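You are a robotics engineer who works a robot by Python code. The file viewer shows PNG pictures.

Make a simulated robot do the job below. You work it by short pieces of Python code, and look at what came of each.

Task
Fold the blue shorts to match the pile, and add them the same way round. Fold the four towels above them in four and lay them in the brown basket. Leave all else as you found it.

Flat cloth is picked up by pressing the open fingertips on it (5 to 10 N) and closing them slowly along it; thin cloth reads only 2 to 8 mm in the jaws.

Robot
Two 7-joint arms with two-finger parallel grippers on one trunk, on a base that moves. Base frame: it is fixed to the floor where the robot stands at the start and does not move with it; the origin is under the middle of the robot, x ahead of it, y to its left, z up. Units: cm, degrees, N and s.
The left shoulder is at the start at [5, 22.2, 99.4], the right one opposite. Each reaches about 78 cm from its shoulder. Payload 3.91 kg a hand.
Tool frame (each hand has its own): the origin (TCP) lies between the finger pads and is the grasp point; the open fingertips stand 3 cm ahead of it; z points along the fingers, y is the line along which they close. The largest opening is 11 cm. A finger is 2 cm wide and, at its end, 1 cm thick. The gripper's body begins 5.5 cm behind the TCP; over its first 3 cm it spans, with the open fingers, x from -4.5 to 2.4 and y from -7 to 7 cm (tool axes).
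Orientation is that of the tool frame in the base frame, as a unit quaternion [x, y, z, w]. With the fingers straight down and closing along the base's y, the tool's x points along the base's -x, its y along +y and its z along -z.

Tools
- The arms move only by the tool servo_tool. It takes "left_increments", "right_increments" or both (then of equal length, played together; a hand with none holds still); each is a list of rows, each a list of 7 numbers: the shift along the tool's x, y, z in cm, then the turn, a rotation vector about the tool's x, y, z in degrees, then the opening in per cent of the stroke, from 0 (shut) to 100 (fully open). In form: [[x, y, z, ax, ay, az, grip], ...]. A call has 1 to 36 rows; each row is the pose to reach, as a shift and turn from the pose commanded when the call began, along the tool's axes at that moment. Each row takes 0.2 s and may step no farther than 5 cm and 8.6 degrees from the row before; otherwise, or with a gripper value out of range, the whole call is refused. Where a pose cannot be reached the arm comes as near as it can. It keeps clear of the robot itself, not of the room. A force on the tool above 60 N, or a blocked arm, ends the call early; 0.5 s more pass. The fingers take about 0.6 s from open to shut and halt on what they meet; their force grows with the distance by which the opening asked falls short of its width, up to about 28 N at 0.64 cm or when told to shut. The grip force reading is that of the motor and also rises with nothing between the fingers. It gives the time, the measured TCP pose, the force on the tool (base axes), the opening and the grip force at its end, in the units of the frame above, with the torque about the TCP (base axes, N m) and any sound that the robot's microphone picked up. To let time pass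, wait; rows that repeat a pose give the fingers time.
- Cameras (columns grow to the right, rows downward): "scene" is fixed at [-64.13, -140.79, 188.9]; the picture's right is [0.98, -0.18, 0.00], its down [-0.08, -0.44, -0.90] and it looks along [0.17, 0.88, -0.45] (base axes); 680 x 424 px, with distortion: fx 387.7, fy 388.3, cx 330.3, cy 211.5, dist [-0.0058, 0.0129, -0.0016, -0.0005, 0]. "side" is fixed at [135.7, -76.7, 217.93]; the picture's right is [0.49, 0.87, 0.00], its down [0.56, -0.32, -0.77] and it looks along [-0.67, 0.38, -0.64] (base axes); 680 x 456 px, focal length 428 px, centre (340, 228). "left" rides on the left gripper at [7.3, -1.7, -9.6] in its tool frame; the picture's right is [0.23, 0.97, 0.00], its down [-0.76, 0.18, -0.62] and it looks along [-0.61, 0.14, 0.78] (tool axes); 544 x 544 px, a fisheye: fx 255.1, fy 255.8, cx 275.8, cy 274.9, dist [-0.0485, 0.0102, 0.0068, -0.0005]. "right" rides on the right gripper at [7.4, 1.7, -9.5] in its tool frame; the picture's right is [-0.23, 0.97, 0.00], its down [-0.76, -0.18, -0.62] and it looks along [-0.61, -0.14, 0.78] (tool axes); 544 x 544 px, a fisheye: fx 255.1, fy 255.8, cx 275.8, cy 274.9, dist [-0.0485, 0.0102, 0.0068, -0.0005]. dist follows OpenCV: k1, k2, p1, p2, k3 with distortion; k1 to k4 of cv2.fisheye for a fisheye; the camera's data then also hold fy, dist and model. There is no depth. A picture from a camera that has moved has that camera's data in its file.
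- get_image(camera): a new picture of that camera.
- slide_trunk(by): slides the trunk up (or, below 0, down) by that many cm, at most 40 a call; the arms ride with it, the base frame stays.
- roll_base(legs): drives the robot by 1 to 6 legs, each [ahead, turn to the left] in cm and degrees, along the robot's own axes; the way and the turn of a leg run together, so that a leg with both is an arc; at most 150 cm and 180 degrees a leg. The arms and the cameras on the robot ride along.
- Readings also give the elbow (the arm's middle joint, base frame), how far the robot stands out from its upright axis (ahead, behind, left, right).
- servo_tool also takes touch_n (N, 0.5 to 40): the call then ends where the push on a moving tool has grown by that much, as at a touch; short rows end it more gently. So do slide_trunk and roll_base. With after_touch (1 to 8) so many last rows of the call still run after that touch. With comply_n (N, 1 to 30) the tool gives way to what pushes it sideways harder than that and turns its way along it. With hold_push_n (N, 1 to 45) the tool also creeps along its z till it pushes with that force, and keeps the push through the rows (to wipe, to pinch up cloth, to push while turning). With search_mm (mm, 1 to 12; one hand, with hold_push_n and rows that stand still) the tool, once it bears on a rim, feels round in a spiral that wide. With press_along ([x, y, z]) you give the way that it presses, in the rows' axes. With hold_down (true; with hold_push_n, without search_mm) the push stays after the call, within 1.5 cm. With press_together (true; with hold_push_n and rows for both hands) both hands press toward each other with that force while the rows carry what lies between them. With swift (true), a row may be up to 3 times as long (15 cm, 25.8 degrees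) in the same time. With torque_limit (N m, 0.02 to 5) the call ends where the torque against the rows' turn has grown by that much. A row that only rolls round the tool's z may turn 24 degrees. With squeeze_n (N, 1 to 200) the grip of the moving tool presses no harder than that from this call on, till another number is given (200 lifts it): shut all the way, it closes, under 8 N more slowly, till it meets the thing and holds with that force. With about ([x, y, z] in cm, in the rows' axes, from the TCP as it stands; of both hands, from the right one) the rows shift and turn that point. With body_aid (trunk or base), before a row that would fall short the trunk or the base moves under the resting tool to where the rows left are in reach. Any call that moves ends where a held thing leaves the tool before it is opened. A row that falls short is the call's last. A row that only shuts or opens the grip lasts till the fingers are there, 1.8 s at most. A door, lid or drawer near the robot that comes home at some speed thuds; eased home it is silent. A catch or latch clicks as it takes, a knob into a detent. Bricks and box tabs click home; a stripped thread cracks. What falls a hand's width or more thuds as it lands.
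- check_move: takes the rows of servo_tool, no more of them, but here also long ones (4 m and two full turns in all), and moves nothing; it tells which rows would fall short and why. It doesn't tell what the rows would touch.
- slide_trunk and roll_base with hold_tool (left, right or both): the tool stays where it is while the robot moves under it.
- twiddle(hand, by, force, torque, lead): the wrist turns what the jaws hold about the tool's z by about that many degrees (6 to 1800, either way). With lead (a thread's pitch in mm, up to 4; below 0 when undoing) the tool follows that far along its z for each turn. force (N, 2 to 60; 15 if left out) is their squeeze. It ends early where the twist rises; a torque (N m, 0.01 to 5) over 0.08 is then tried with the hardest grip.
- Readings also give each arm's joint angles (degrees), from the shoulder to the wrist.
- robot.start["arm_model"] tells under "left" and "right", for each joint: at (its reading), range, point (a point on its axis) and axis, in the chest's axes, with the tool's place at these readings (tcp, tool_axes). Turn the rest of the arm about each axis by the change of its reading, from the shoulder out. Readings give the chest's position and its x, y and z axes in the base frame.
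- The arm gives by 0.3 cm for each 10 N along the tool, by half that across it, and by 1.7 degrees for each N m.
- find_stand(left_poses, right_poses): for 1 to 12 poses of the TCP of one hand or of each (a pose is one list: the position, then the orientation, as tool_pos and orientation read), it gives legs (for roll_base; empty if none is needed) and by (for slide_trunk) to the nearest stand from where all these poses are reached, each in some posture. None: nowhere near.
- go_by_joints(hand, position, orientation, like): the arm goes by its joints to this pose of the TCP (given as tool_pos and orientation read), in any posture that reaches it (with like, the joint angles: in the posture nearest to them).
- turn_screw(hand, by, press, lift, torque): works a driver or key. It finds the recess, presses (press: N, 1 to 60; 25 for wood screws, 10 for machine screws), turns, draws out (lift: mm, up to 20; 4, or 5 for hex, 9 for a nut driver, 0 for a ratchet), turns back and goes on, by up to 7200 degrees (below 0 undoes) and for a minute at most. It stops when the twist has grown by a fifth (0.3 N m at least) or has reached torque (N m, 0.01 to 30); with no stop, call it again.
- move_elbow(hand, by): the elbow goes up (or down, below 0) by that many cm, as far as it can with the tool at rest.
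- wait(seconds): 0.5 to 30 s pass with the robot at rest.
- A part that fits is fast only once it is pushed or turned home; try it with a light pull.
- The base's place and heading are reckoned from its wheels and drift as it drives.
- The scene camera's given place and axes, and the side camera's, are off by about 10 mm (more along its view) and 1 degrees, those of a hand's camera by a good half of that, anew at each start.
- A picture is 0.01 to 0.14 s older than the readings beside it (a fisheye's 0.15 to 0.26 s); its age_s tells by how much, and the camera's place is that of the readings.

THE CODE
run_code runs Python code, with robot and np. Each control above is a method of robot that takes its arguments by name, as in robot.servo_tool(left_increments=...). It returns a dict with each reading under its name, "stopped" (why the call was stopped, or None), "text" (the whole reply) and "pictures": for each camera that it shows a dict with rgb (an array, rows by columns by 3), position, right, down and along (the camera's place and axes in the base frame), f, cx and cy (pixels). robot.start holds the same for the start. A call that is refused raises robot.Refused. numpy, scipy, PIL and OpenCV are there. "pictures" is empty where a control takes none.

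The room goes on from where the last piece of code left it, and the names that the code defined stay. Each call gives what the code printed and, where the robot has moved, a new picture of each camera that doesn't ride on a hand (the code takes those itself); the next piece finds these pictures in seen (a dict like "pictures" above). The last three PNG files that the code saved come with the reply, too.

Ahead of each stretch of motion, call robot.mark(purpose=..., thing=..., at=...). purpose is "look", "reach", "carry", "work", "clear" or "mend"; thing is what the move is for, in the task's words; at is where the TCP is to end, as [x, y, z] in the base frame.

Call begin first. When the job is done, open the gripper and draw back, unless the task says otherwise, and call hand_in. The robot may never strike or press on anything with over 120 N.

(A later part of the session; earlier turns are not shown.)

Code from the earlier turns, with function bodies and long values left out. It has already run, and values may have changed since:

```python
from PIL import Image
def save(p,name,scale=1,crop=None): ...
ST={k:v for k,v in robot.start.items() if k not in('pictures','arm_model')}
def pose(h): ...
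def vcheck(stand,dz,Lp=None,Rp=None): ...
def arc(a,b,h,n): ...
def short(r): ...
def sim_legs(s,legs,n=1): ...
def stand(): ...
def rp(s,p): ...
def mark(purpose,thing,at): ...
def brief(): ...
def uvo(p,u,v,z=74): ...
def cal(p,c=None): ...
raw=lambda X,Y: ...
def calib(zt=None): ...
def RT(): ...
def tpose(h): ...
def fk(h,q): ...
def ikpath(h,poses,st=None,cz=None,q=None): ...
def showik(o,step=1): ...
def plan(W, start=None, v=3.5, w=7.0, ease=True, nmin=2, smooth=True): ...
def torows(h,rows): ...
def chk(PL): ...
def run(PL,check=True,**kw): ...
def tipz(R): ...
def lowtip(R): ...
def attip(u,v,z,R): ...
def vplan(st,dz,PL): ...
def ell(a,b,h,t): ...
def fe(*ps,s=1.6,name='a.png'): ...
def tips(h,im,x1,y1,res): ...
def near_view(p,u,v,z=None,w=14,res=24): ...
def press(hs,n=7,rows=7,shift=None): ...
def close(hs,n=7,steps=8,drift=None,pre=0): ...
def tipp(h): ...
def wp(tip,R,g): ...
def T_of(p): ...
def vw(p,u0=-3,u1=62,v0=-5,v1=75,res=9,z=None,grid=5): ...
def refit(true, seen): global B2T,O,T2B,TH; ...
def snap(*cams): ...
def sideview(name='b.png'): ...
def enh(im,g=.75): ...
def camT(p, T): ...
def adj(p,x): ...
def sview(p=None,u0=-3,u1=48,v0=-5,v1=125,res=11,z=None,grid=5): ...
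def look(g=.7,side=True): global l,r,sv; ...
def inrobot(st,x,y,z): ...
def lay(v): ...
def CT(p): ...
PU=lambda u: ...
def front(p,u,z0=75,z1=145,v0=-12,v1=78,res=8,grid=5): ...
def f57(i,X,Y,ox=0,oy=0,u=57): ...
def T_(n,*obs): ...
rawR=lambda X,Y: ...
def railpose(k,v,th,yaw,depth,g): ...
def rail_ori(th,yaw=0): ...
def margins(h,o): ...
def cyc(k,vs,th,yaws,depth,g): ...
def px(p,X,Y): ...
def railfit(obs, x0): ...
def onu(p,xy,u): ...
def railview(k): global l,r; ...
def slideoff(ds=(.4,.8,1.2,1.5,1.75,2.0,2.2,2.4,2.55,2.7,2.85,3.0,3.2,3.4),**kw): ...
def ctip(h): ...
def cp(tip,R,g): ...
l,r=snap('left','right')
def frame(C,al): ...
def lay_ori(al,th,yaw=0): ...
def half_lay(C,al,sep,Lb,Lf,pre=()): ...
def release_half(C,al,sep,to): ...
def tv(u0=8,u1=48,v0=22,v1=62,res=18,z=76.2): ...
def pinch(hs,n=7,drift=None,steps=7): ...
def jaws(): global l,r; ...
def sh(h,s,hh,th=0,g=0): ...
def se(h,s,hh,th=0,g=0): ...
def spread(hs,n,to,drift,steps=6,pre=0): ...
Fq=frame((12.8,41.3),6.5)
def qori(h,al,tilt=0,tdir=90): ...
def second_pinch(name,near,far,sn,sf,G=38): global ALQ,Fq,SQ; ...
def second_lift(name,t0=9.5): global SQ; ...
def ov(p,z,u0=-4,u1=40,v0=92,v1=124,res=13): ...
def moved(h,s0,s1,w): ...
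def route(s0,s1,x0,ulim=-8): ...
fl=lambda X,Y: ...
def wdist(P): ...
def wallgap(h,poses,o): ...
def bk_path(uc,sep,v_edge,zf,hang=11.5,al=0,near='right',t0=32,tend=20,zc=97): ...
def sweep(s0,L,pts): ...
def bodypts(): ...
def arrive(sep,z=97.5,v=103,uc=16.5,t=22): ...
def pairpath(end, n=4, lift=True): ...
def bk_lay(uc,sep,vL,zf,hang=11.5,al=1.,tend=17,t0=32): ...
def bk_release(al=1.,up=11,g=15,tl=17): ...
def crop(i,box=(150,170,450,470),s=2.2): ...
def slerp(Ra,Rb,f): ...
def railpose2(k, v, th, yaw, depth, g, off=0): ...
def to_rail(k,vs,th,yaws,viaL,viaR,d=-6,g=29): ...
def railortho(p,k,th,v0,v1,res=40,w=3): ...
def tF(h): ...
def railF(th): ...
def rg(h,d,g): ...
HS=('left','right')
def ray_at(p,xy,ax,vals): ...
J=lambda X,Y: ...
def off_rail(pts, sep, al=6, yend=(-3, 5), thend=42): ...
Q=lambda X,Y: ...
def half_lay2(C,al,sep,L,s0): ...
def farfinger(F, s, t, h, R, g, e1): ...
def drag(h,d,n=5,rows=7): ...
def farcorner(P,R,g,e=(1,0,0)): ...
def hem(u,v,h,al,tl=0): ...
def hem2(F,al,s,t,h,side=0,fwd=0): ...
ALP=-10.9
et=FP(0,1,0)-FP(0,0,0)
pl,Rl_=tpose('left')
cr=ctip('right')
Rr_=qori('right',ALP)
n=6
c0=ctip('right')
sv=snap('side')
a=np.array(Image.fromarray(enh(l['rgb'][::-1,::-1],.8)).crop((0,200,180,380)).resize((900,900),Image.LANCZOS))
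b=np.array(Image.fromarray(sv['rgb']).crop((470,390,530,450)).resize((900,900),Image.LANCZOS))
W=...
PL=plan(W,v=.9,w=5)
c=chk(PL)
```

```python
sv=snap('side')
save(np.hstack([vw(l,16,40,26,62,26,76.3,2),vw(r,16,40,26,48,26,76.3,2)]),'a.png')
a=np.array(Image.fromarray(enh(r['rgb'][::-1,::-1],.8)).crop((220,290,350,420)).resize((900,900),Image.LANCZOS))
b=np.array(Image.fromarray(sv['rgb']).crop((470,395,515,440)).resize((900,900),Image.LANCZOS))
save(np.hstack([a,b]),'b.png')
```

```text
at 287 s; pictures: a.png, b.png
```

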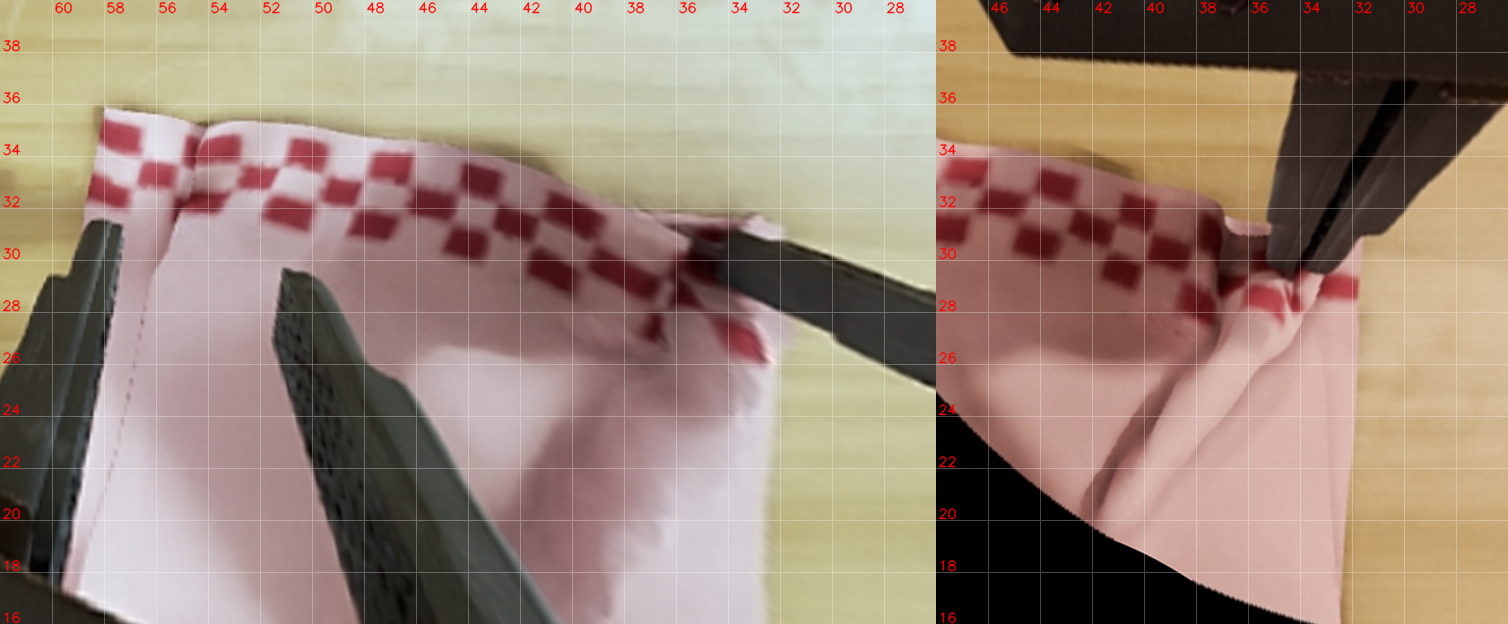

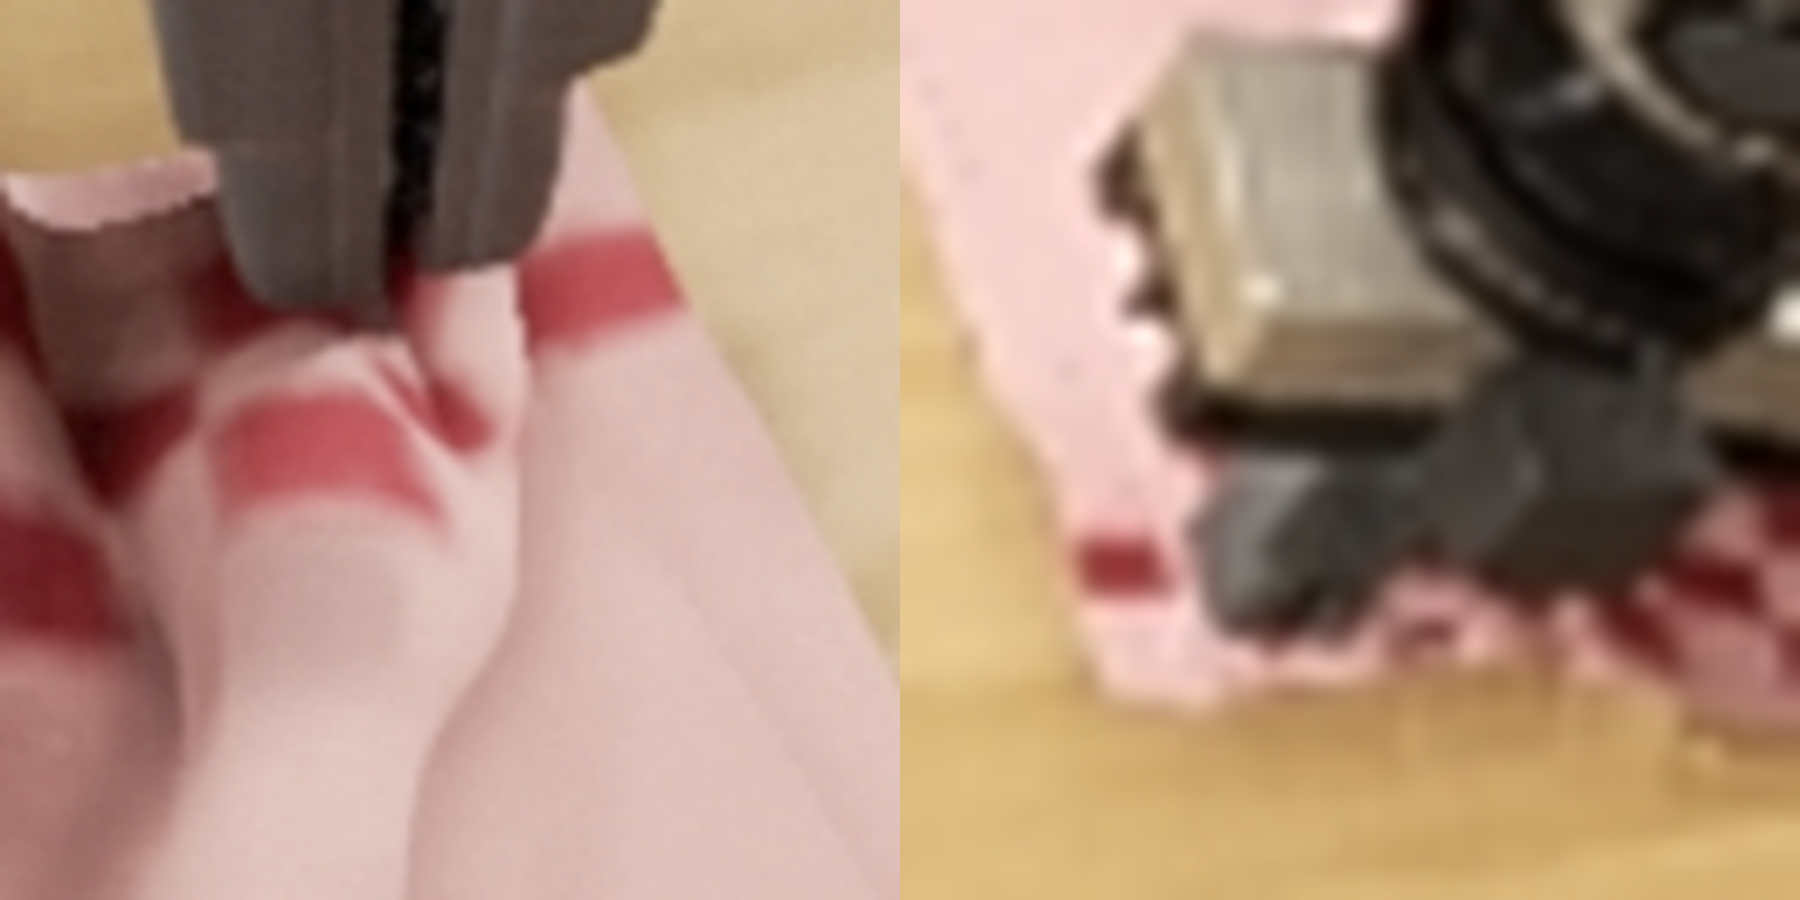

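```python
cr=ctip('right'); Rq=qori('right',ALP); Lq=qori('left',ALP+3)
A_={'right':[cp(cr+[0,0,.4],Rq,16)],'left':[cp(ctip('left')+[.2,-1,-.8],tpose('left')[1],34)]}
B_={'right':[cp(cr+[-.3,-.4,2.6],Rq,16),cp((26.8,33.0,78.6),Rq,3),cp((26.7,33.1,76.8),Rq,0)],'left':[cp((33.1,53,79.4),qori('left',ALP+3,6,-90),30),cp((33.3,51.6,78.3),Lq,26),cp((33.3,51.4,76.8),Lq,26)]}
Pa=plan(A_,v=1,ease=False,nmin=3); Pb=plan(B_,start={h:Pa[h][-1] for h in HS},v=1.5); PL={h:Pa[h]+Pb[h] for h in HS}
c=chk(PL); print(c[:300])
if c=='ok':
    run(PL); press(list(HS),n=5,rows=4); print([ST[h+'_wrist_force'] for h in HS],[ctip(h) for h in HS])
    pl,Rl_=tpose('left'); pr,Rr_=tpose('right'); n=6
    run({'left':[(pl+et*3.8*(i+1)/n,Rl_,26) for i in range(n)],'right':[(pr,Rr_,0)]*n},check=False,hold_push_n=4.5,press_along=[0,0,1]); brief(); jaws()
    save(np.hstack([vw(l,16,40,26,62,26,76.3,2),vw(r,16,40,26,48,26,76.3,2)]),'b.png')
```

```text
ok
["left joints allow a turn about the tool's z of: [50.0, -290.0]", "right joints allow a turn about the tool's z of: [290.0, -50.0]", 'stops so far: 1']
["left joints allow a turn about the tool's z of: [50.0, -290.0]", "right joints allow a turn about the tool's z of: [300.0, -50.0]", 'stops so far: 1']
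[[0.4, 1.2, 1.9], [-0.2, -0.5, 5.5]] [array([33.29, 51.37, 76.31]), array([26.77, 33.11, 76.3 ])]
["left joints allow a turn about the tool's z of: [50.0, -290.0]", "right joints allow a turn about the tool's z of: [300.0, -50.0]", 'stops so far: 1']
L tcp [34.02 54.96 79.25] F [-1.8, -1.6, 5.3] open 2.86 gf 0.1 elbow [ 21.52  79.33 107.5 ] q [86.1, 45.0, -106.2, 94.7, 86.0, -71.0, -121.4]
R tcp [26.75 33.13 79.29] F [0.6, 1.6, 4.4] open 0.0 gf 22.0 elbow [  9.81  12.01 108.6 ] q [89.5, 11.1, -111.3, 82.8, -87.6, 68.2, -113.8]
t 292.5 stand [-16.04  46.53 -15.97] chest z 109.62 stopped None
at 293 s; pictures: scene, side, a.png, b.png
```

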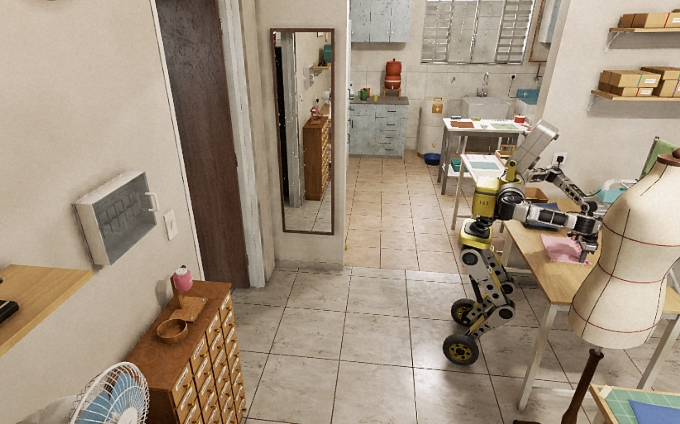

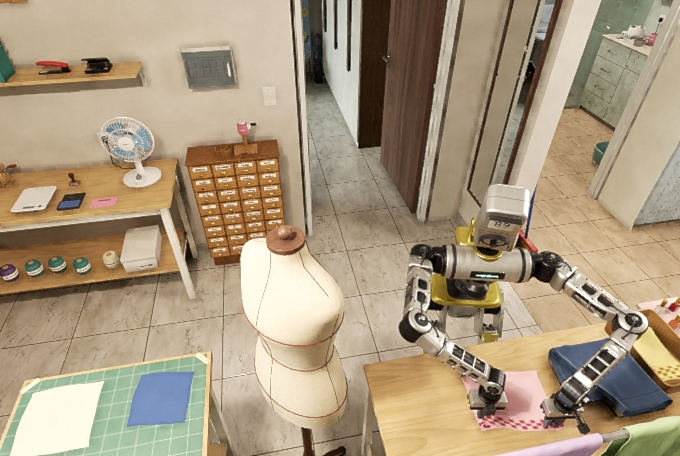

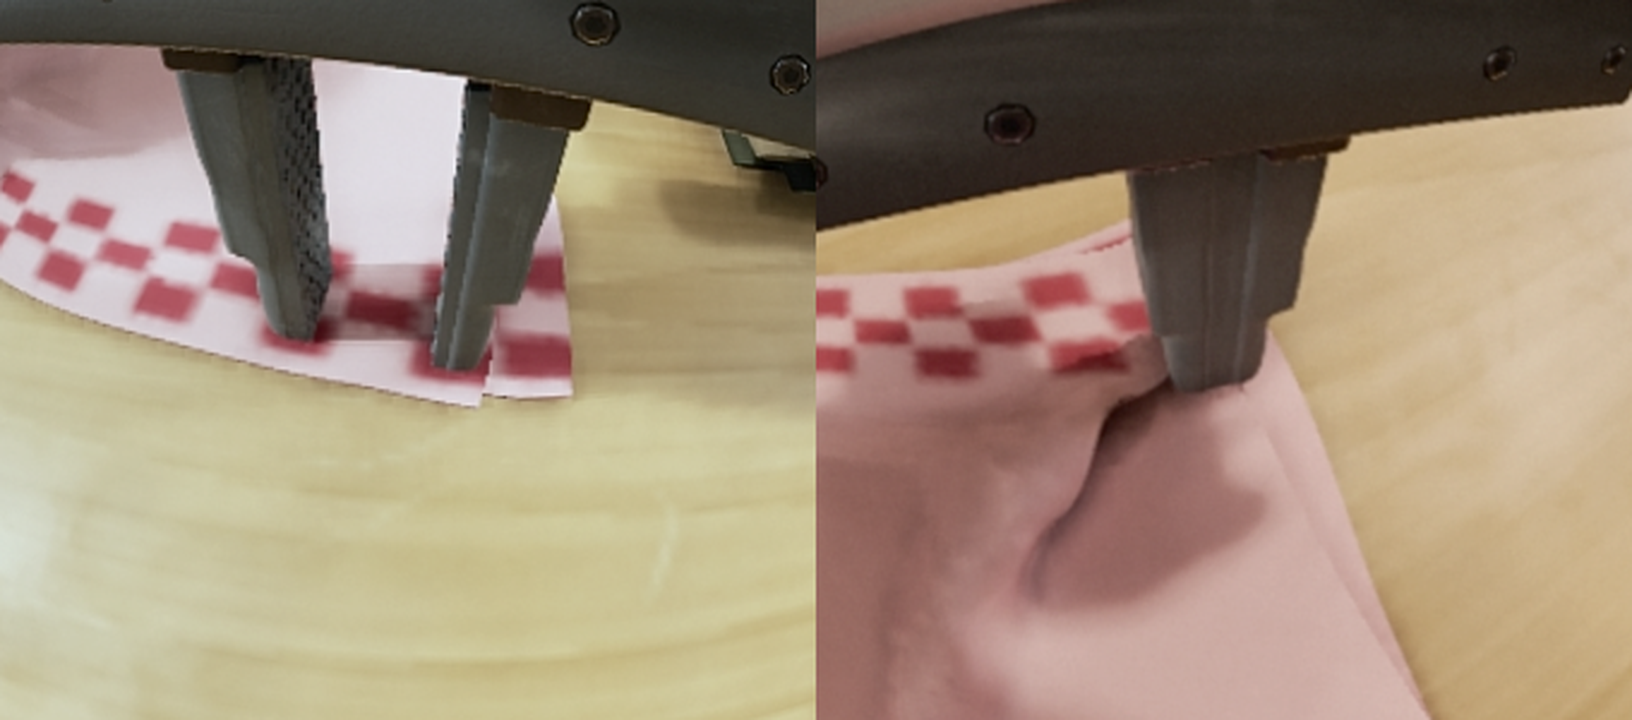

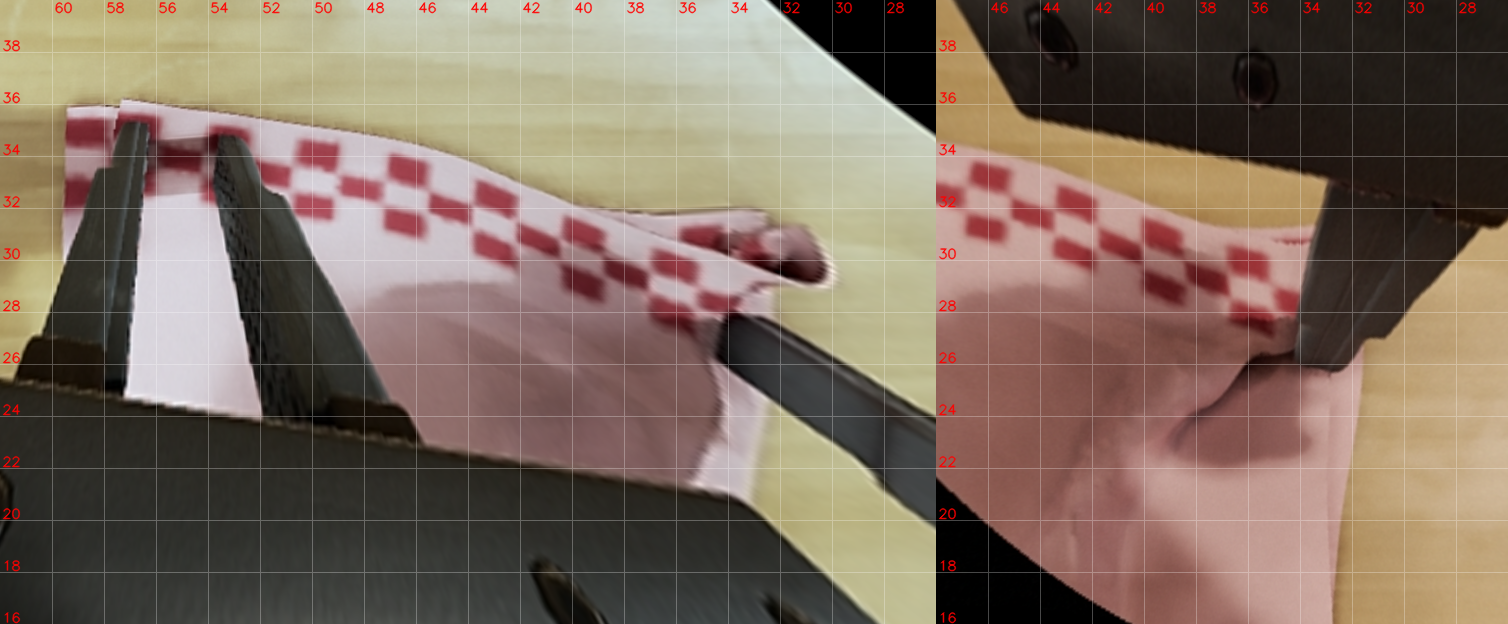

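```python
pl,Rl_=tpose('left'); pr,Rr_=tpose('right'); n=4
run({'left':[(pl+np.array([-.2,2.3,0])*(i+1)/n,Rl_,26) for i in range(n)],'right':[(pr,Rr_,0)]*n},check=False,hold_push_n=4.5,press_along=[0,0,1]); brief(); jaws()
sv=snap('side'); save(np.hstack([vw(l,16,40,26,64,26,76.3,2),vw(r,16,40,26,48,26,76.3,2)]),'b.png'); save(sv,'c.png',12,(450,360,580,445))
```

```text
["left joints allow a turn about the tool's z of: [50.0, -290.0]", "right joints allow a turn about the tool's z of: [300.0, -50.0]", 'stops so far: 1']
L tcp [33.83 57.37 79.21] F [-0.5, -0.8, 5.4] open 2.86 gf 0.2 elbow [ 20.54  81.32 107.6 ] q [86.0, 49.2, -106.3, 97.0, 85.1, -70.7, -123.0]
R tcp [26.75 33.12 79.29] F [0.1, 2.0, 4.5] open 0.0 gf 21.9 elbow [  9.81  12.01 108.6 ] q [89.5, 11.1, -111.3, 82.8, -87.6, 68.2, -113.8]
t 294.1 stand [-16.04  46.53 -15.97] chest z 109.62 stopped None
at 294 s; pictures: scene, side, a.png, b.png, c.png
```

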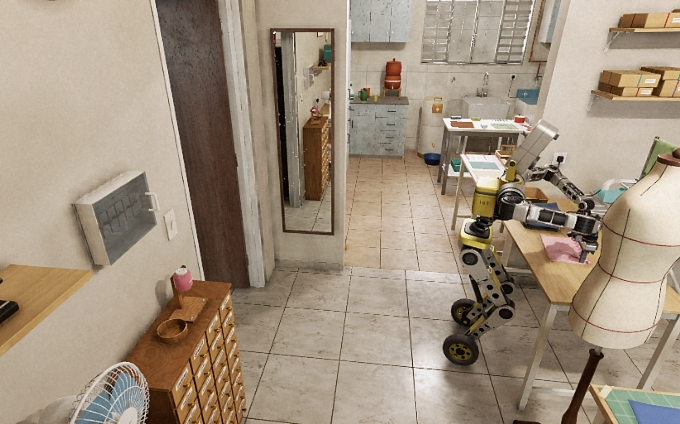

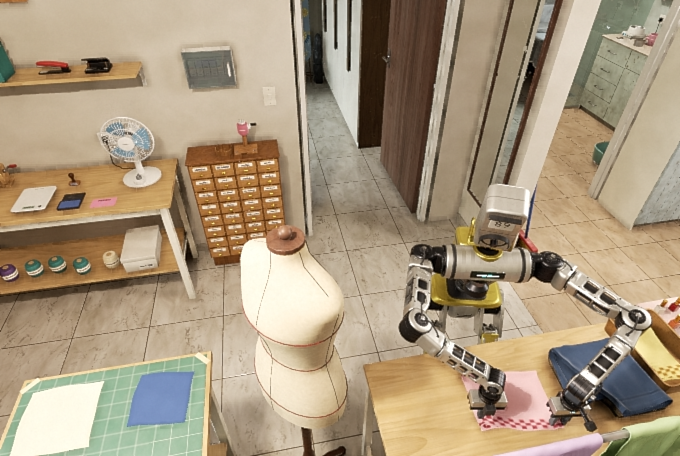

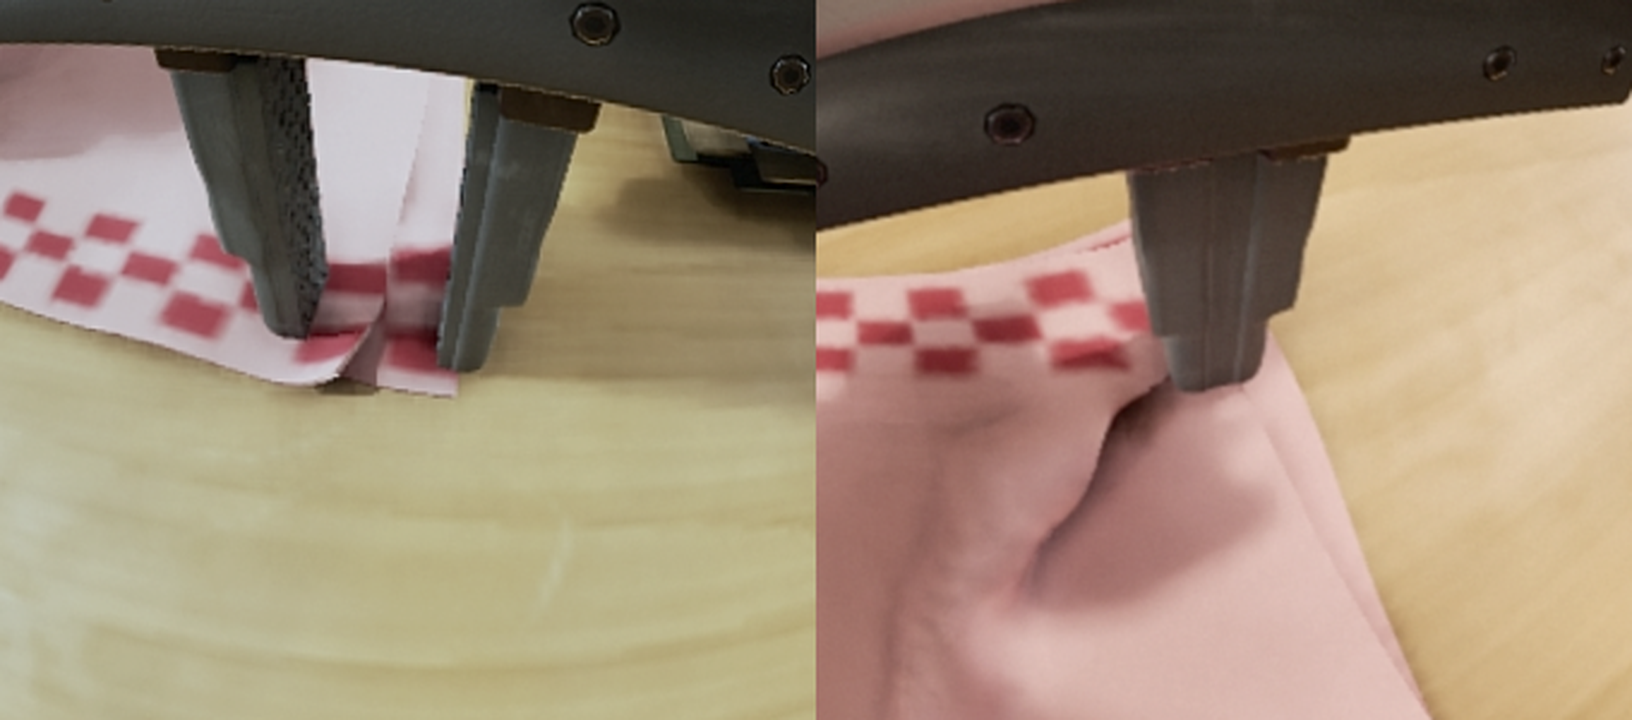

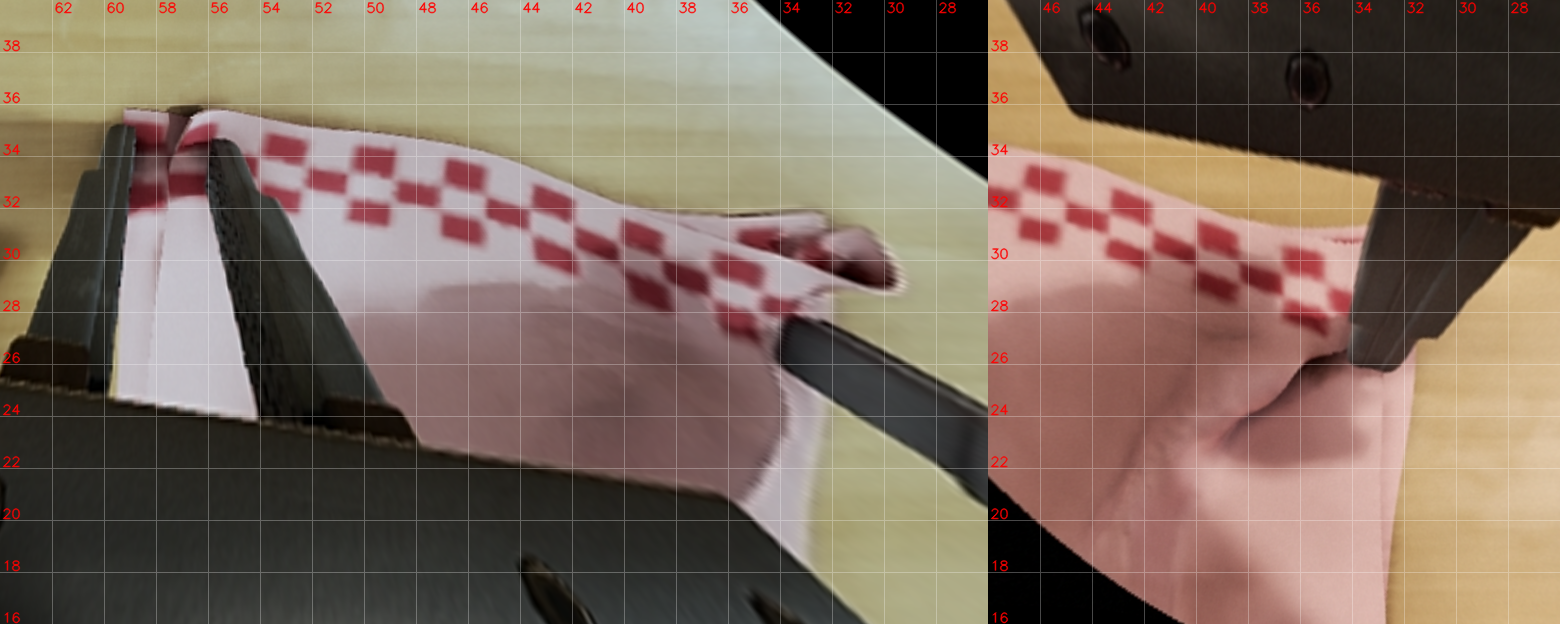

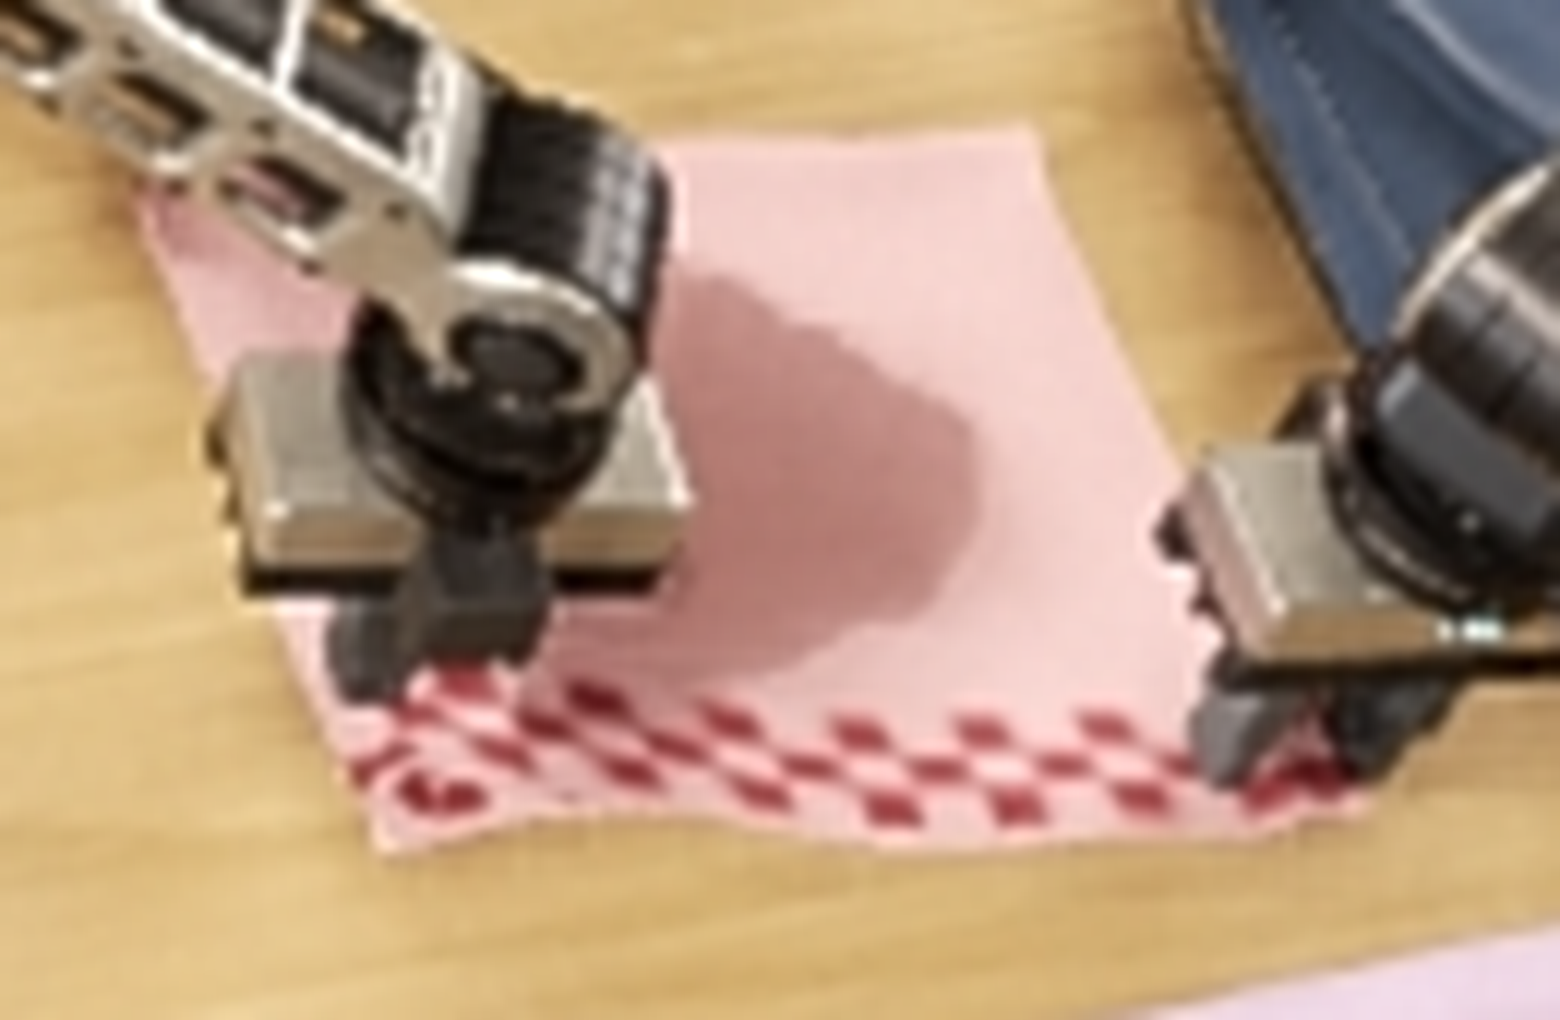

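```python
W={'left':[cp(ctip('left')+[0,0,2.5],Lq,28),cp((34,53,82),qori('left',ALP),34),cp((33,47.5,83),qori('left',ALP),38)],
   'right':[cp(ctip('right')+[-.3,0,3],Rq,5),cp((19,38,82.5),Rq,24),cp((13.5,46,83),Rq,38)]}
PL=plan(W,v=3.2); c=chk(PL); print(c[:300])
if c=='ok':
    mark('reach','pink towel',W['left'][-1][0]); run(PL); brief(); look(side=False); sv=snap('side')
    save(np.hstack([vw(l,4,40,28,66,17,76.2,2),vw(r,4,40,28,66,17,76.2,2),sview(sv,4,40,28,66,17,76.2,2)]),'b.png')
```

```text
ok
["left joints allow a turn about the tool's z of: [50.0, -290.0]", "right joints allow a turn about the tool's z of: [270.0, -90.0]", 'stops so far: 1']
L tcp [33.04 47.56 85.7 ] F [1.3, 1.9, -0.1] open 4.26 gf 0.1 elbow [ 23.49  74.08 110.  ] q [92.5, 34.4, -102.0, 93.1, 91.7, -79.8, -116.7]
R tcp [13.5  45.99 85.86] F [-0.9, 0.5, -1.3] open 4.0 gf 0.0 elbow [ 11.54  18.5  113.2 ] q [98.8, -1.8, -105.2, 105.8, -85.2, 73.1, -79.0]
t 296.4 stand [-16.04  46.53 -15.97] chest z 109.24 stopped None
at 296 s; pictures: scene, side, a.png, b.png
```

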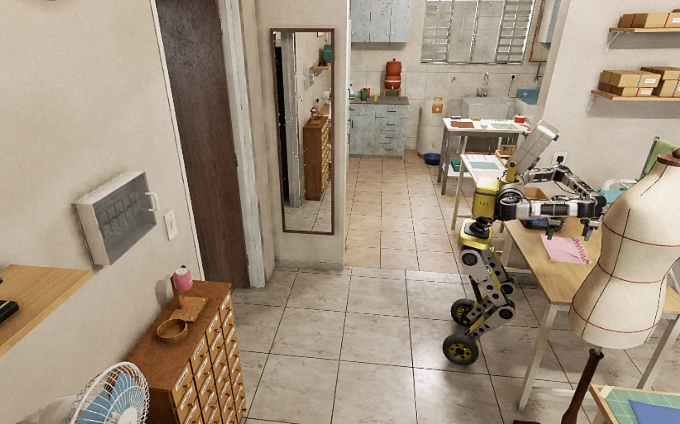

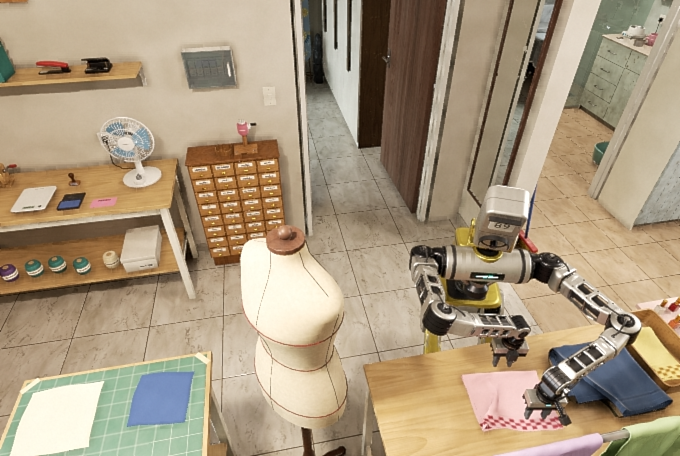

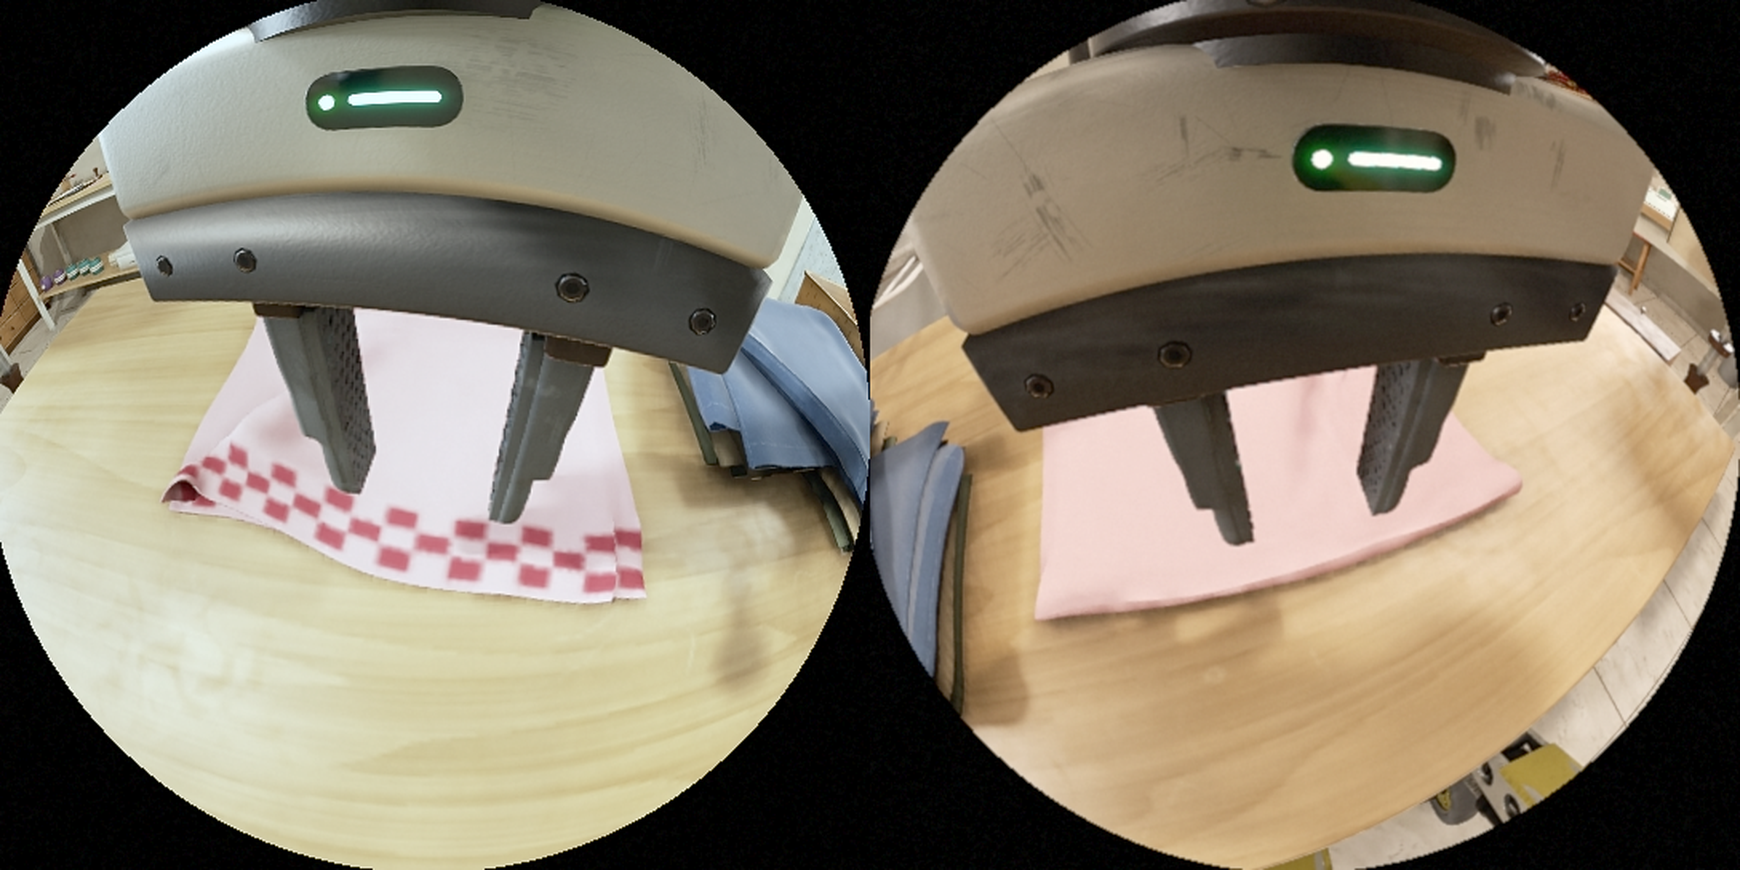

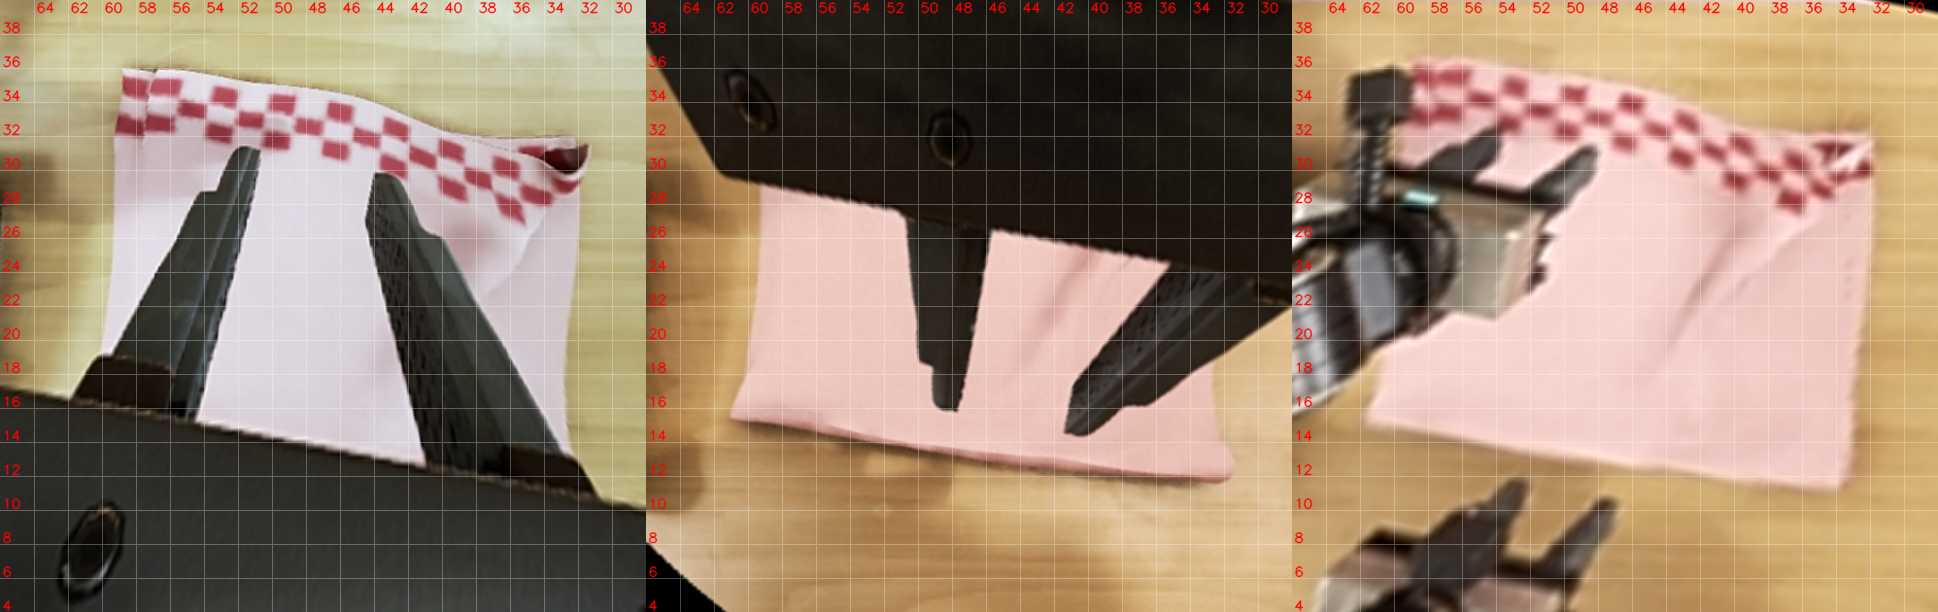

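```python
def second_pinch2(name,near,far,al,lean=10,G=(44,38),n=9):
    # near: fingertip centre at the closed fold; far: where the left fingertips' far corners bear
    global Fq,ALQ,SQ
    ALQ=al; e=np.array([np.cos(np.radians(al)),np.sin(np.radians(al)),0]); Rl=qori('left',al,lean,180); Rr=qori('right',al)
    W={'left':[farcorner((*far,79.3),Rl,G[0],e),farcorner((*far,76.9),Rl,G[0],e)],'right':[cp((*near,79.8),Rr,G[1]),cp((*near,77.0),Rr,G[1])]}
    PL=plan(W,v=2.2); c=chk(PL)
    if c!='ok': print(c); return
    mark('reach',name,W['left'][-1][0]); run(PL)
    mark('work',name,W['left'][-1][0]-[0,0,.7]); pinch(list(HS),n=n)
    a,b=ctip('right'),ctip('left'); ALQ=np.degrees(np.arctan2(*(b-a)[[1,0]])); Fq=frame(a[:2],ALQ); SQ={'left':np.linalg.norm((b-a)[:2]),'right':0}
second_pinch2('pink towel',(14.9,47.2),(33.3,45.8),-6); brief(); jaws()
save(np.hstack([vw(l,4,40,28,66,22,76.2,2),vw(r,4,40,28,66,22,76.2,2)]),'b.png')
```

```text
["left joints allow a turn about the tool's z of: [50.0, -300.0]", "right joints allow a turn about the tool's z of: [260.0, -80.0]", 'stops so far: 1']
["left joints allow a turn about the tool's z of: [50.0, -290.0]", "right joints allow a turn about the tool's z of: [260.0, -80.0]", 'stops so far: 1']
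press [9.4, 8.8] [76.34 76.22]
["left joints allow a turn about the tool's z of: [50.0, -290.0]", "right joints allow a turn about the tool's z of: [260.0, -80.0]", 'stops so far: 1']
held [0.99, 0.47] [26.5, 3.4] [array([32.36, 45.71, 76.33]), array([14.72, 47.35, 76.2 ])]
L tcp [32.85 45.67 79.29] F [1.2, 0.6, 9.6] open 0.99 gf 26.5 elbow [ 24.04  70.57 105.6 ] q [83.1, 27.2, -101.0, 78.7, 95.4, -79.3, -119.5]
R tcp [14.73 47.35 79.2 ] F [0.5, 0.4, 9.2] open 0.47 gf 3.4 elbow [ 12.17  20.71 109.  ] q [90.9, -6.3, -111.9, 97.9, -92.0, 68.1, -85.8]
t 307.3 stand [-16.04  46.53 -15.97] chest z 109.25 stopped None
at 307 s; pictures: scene, side, a.png, b.png
```

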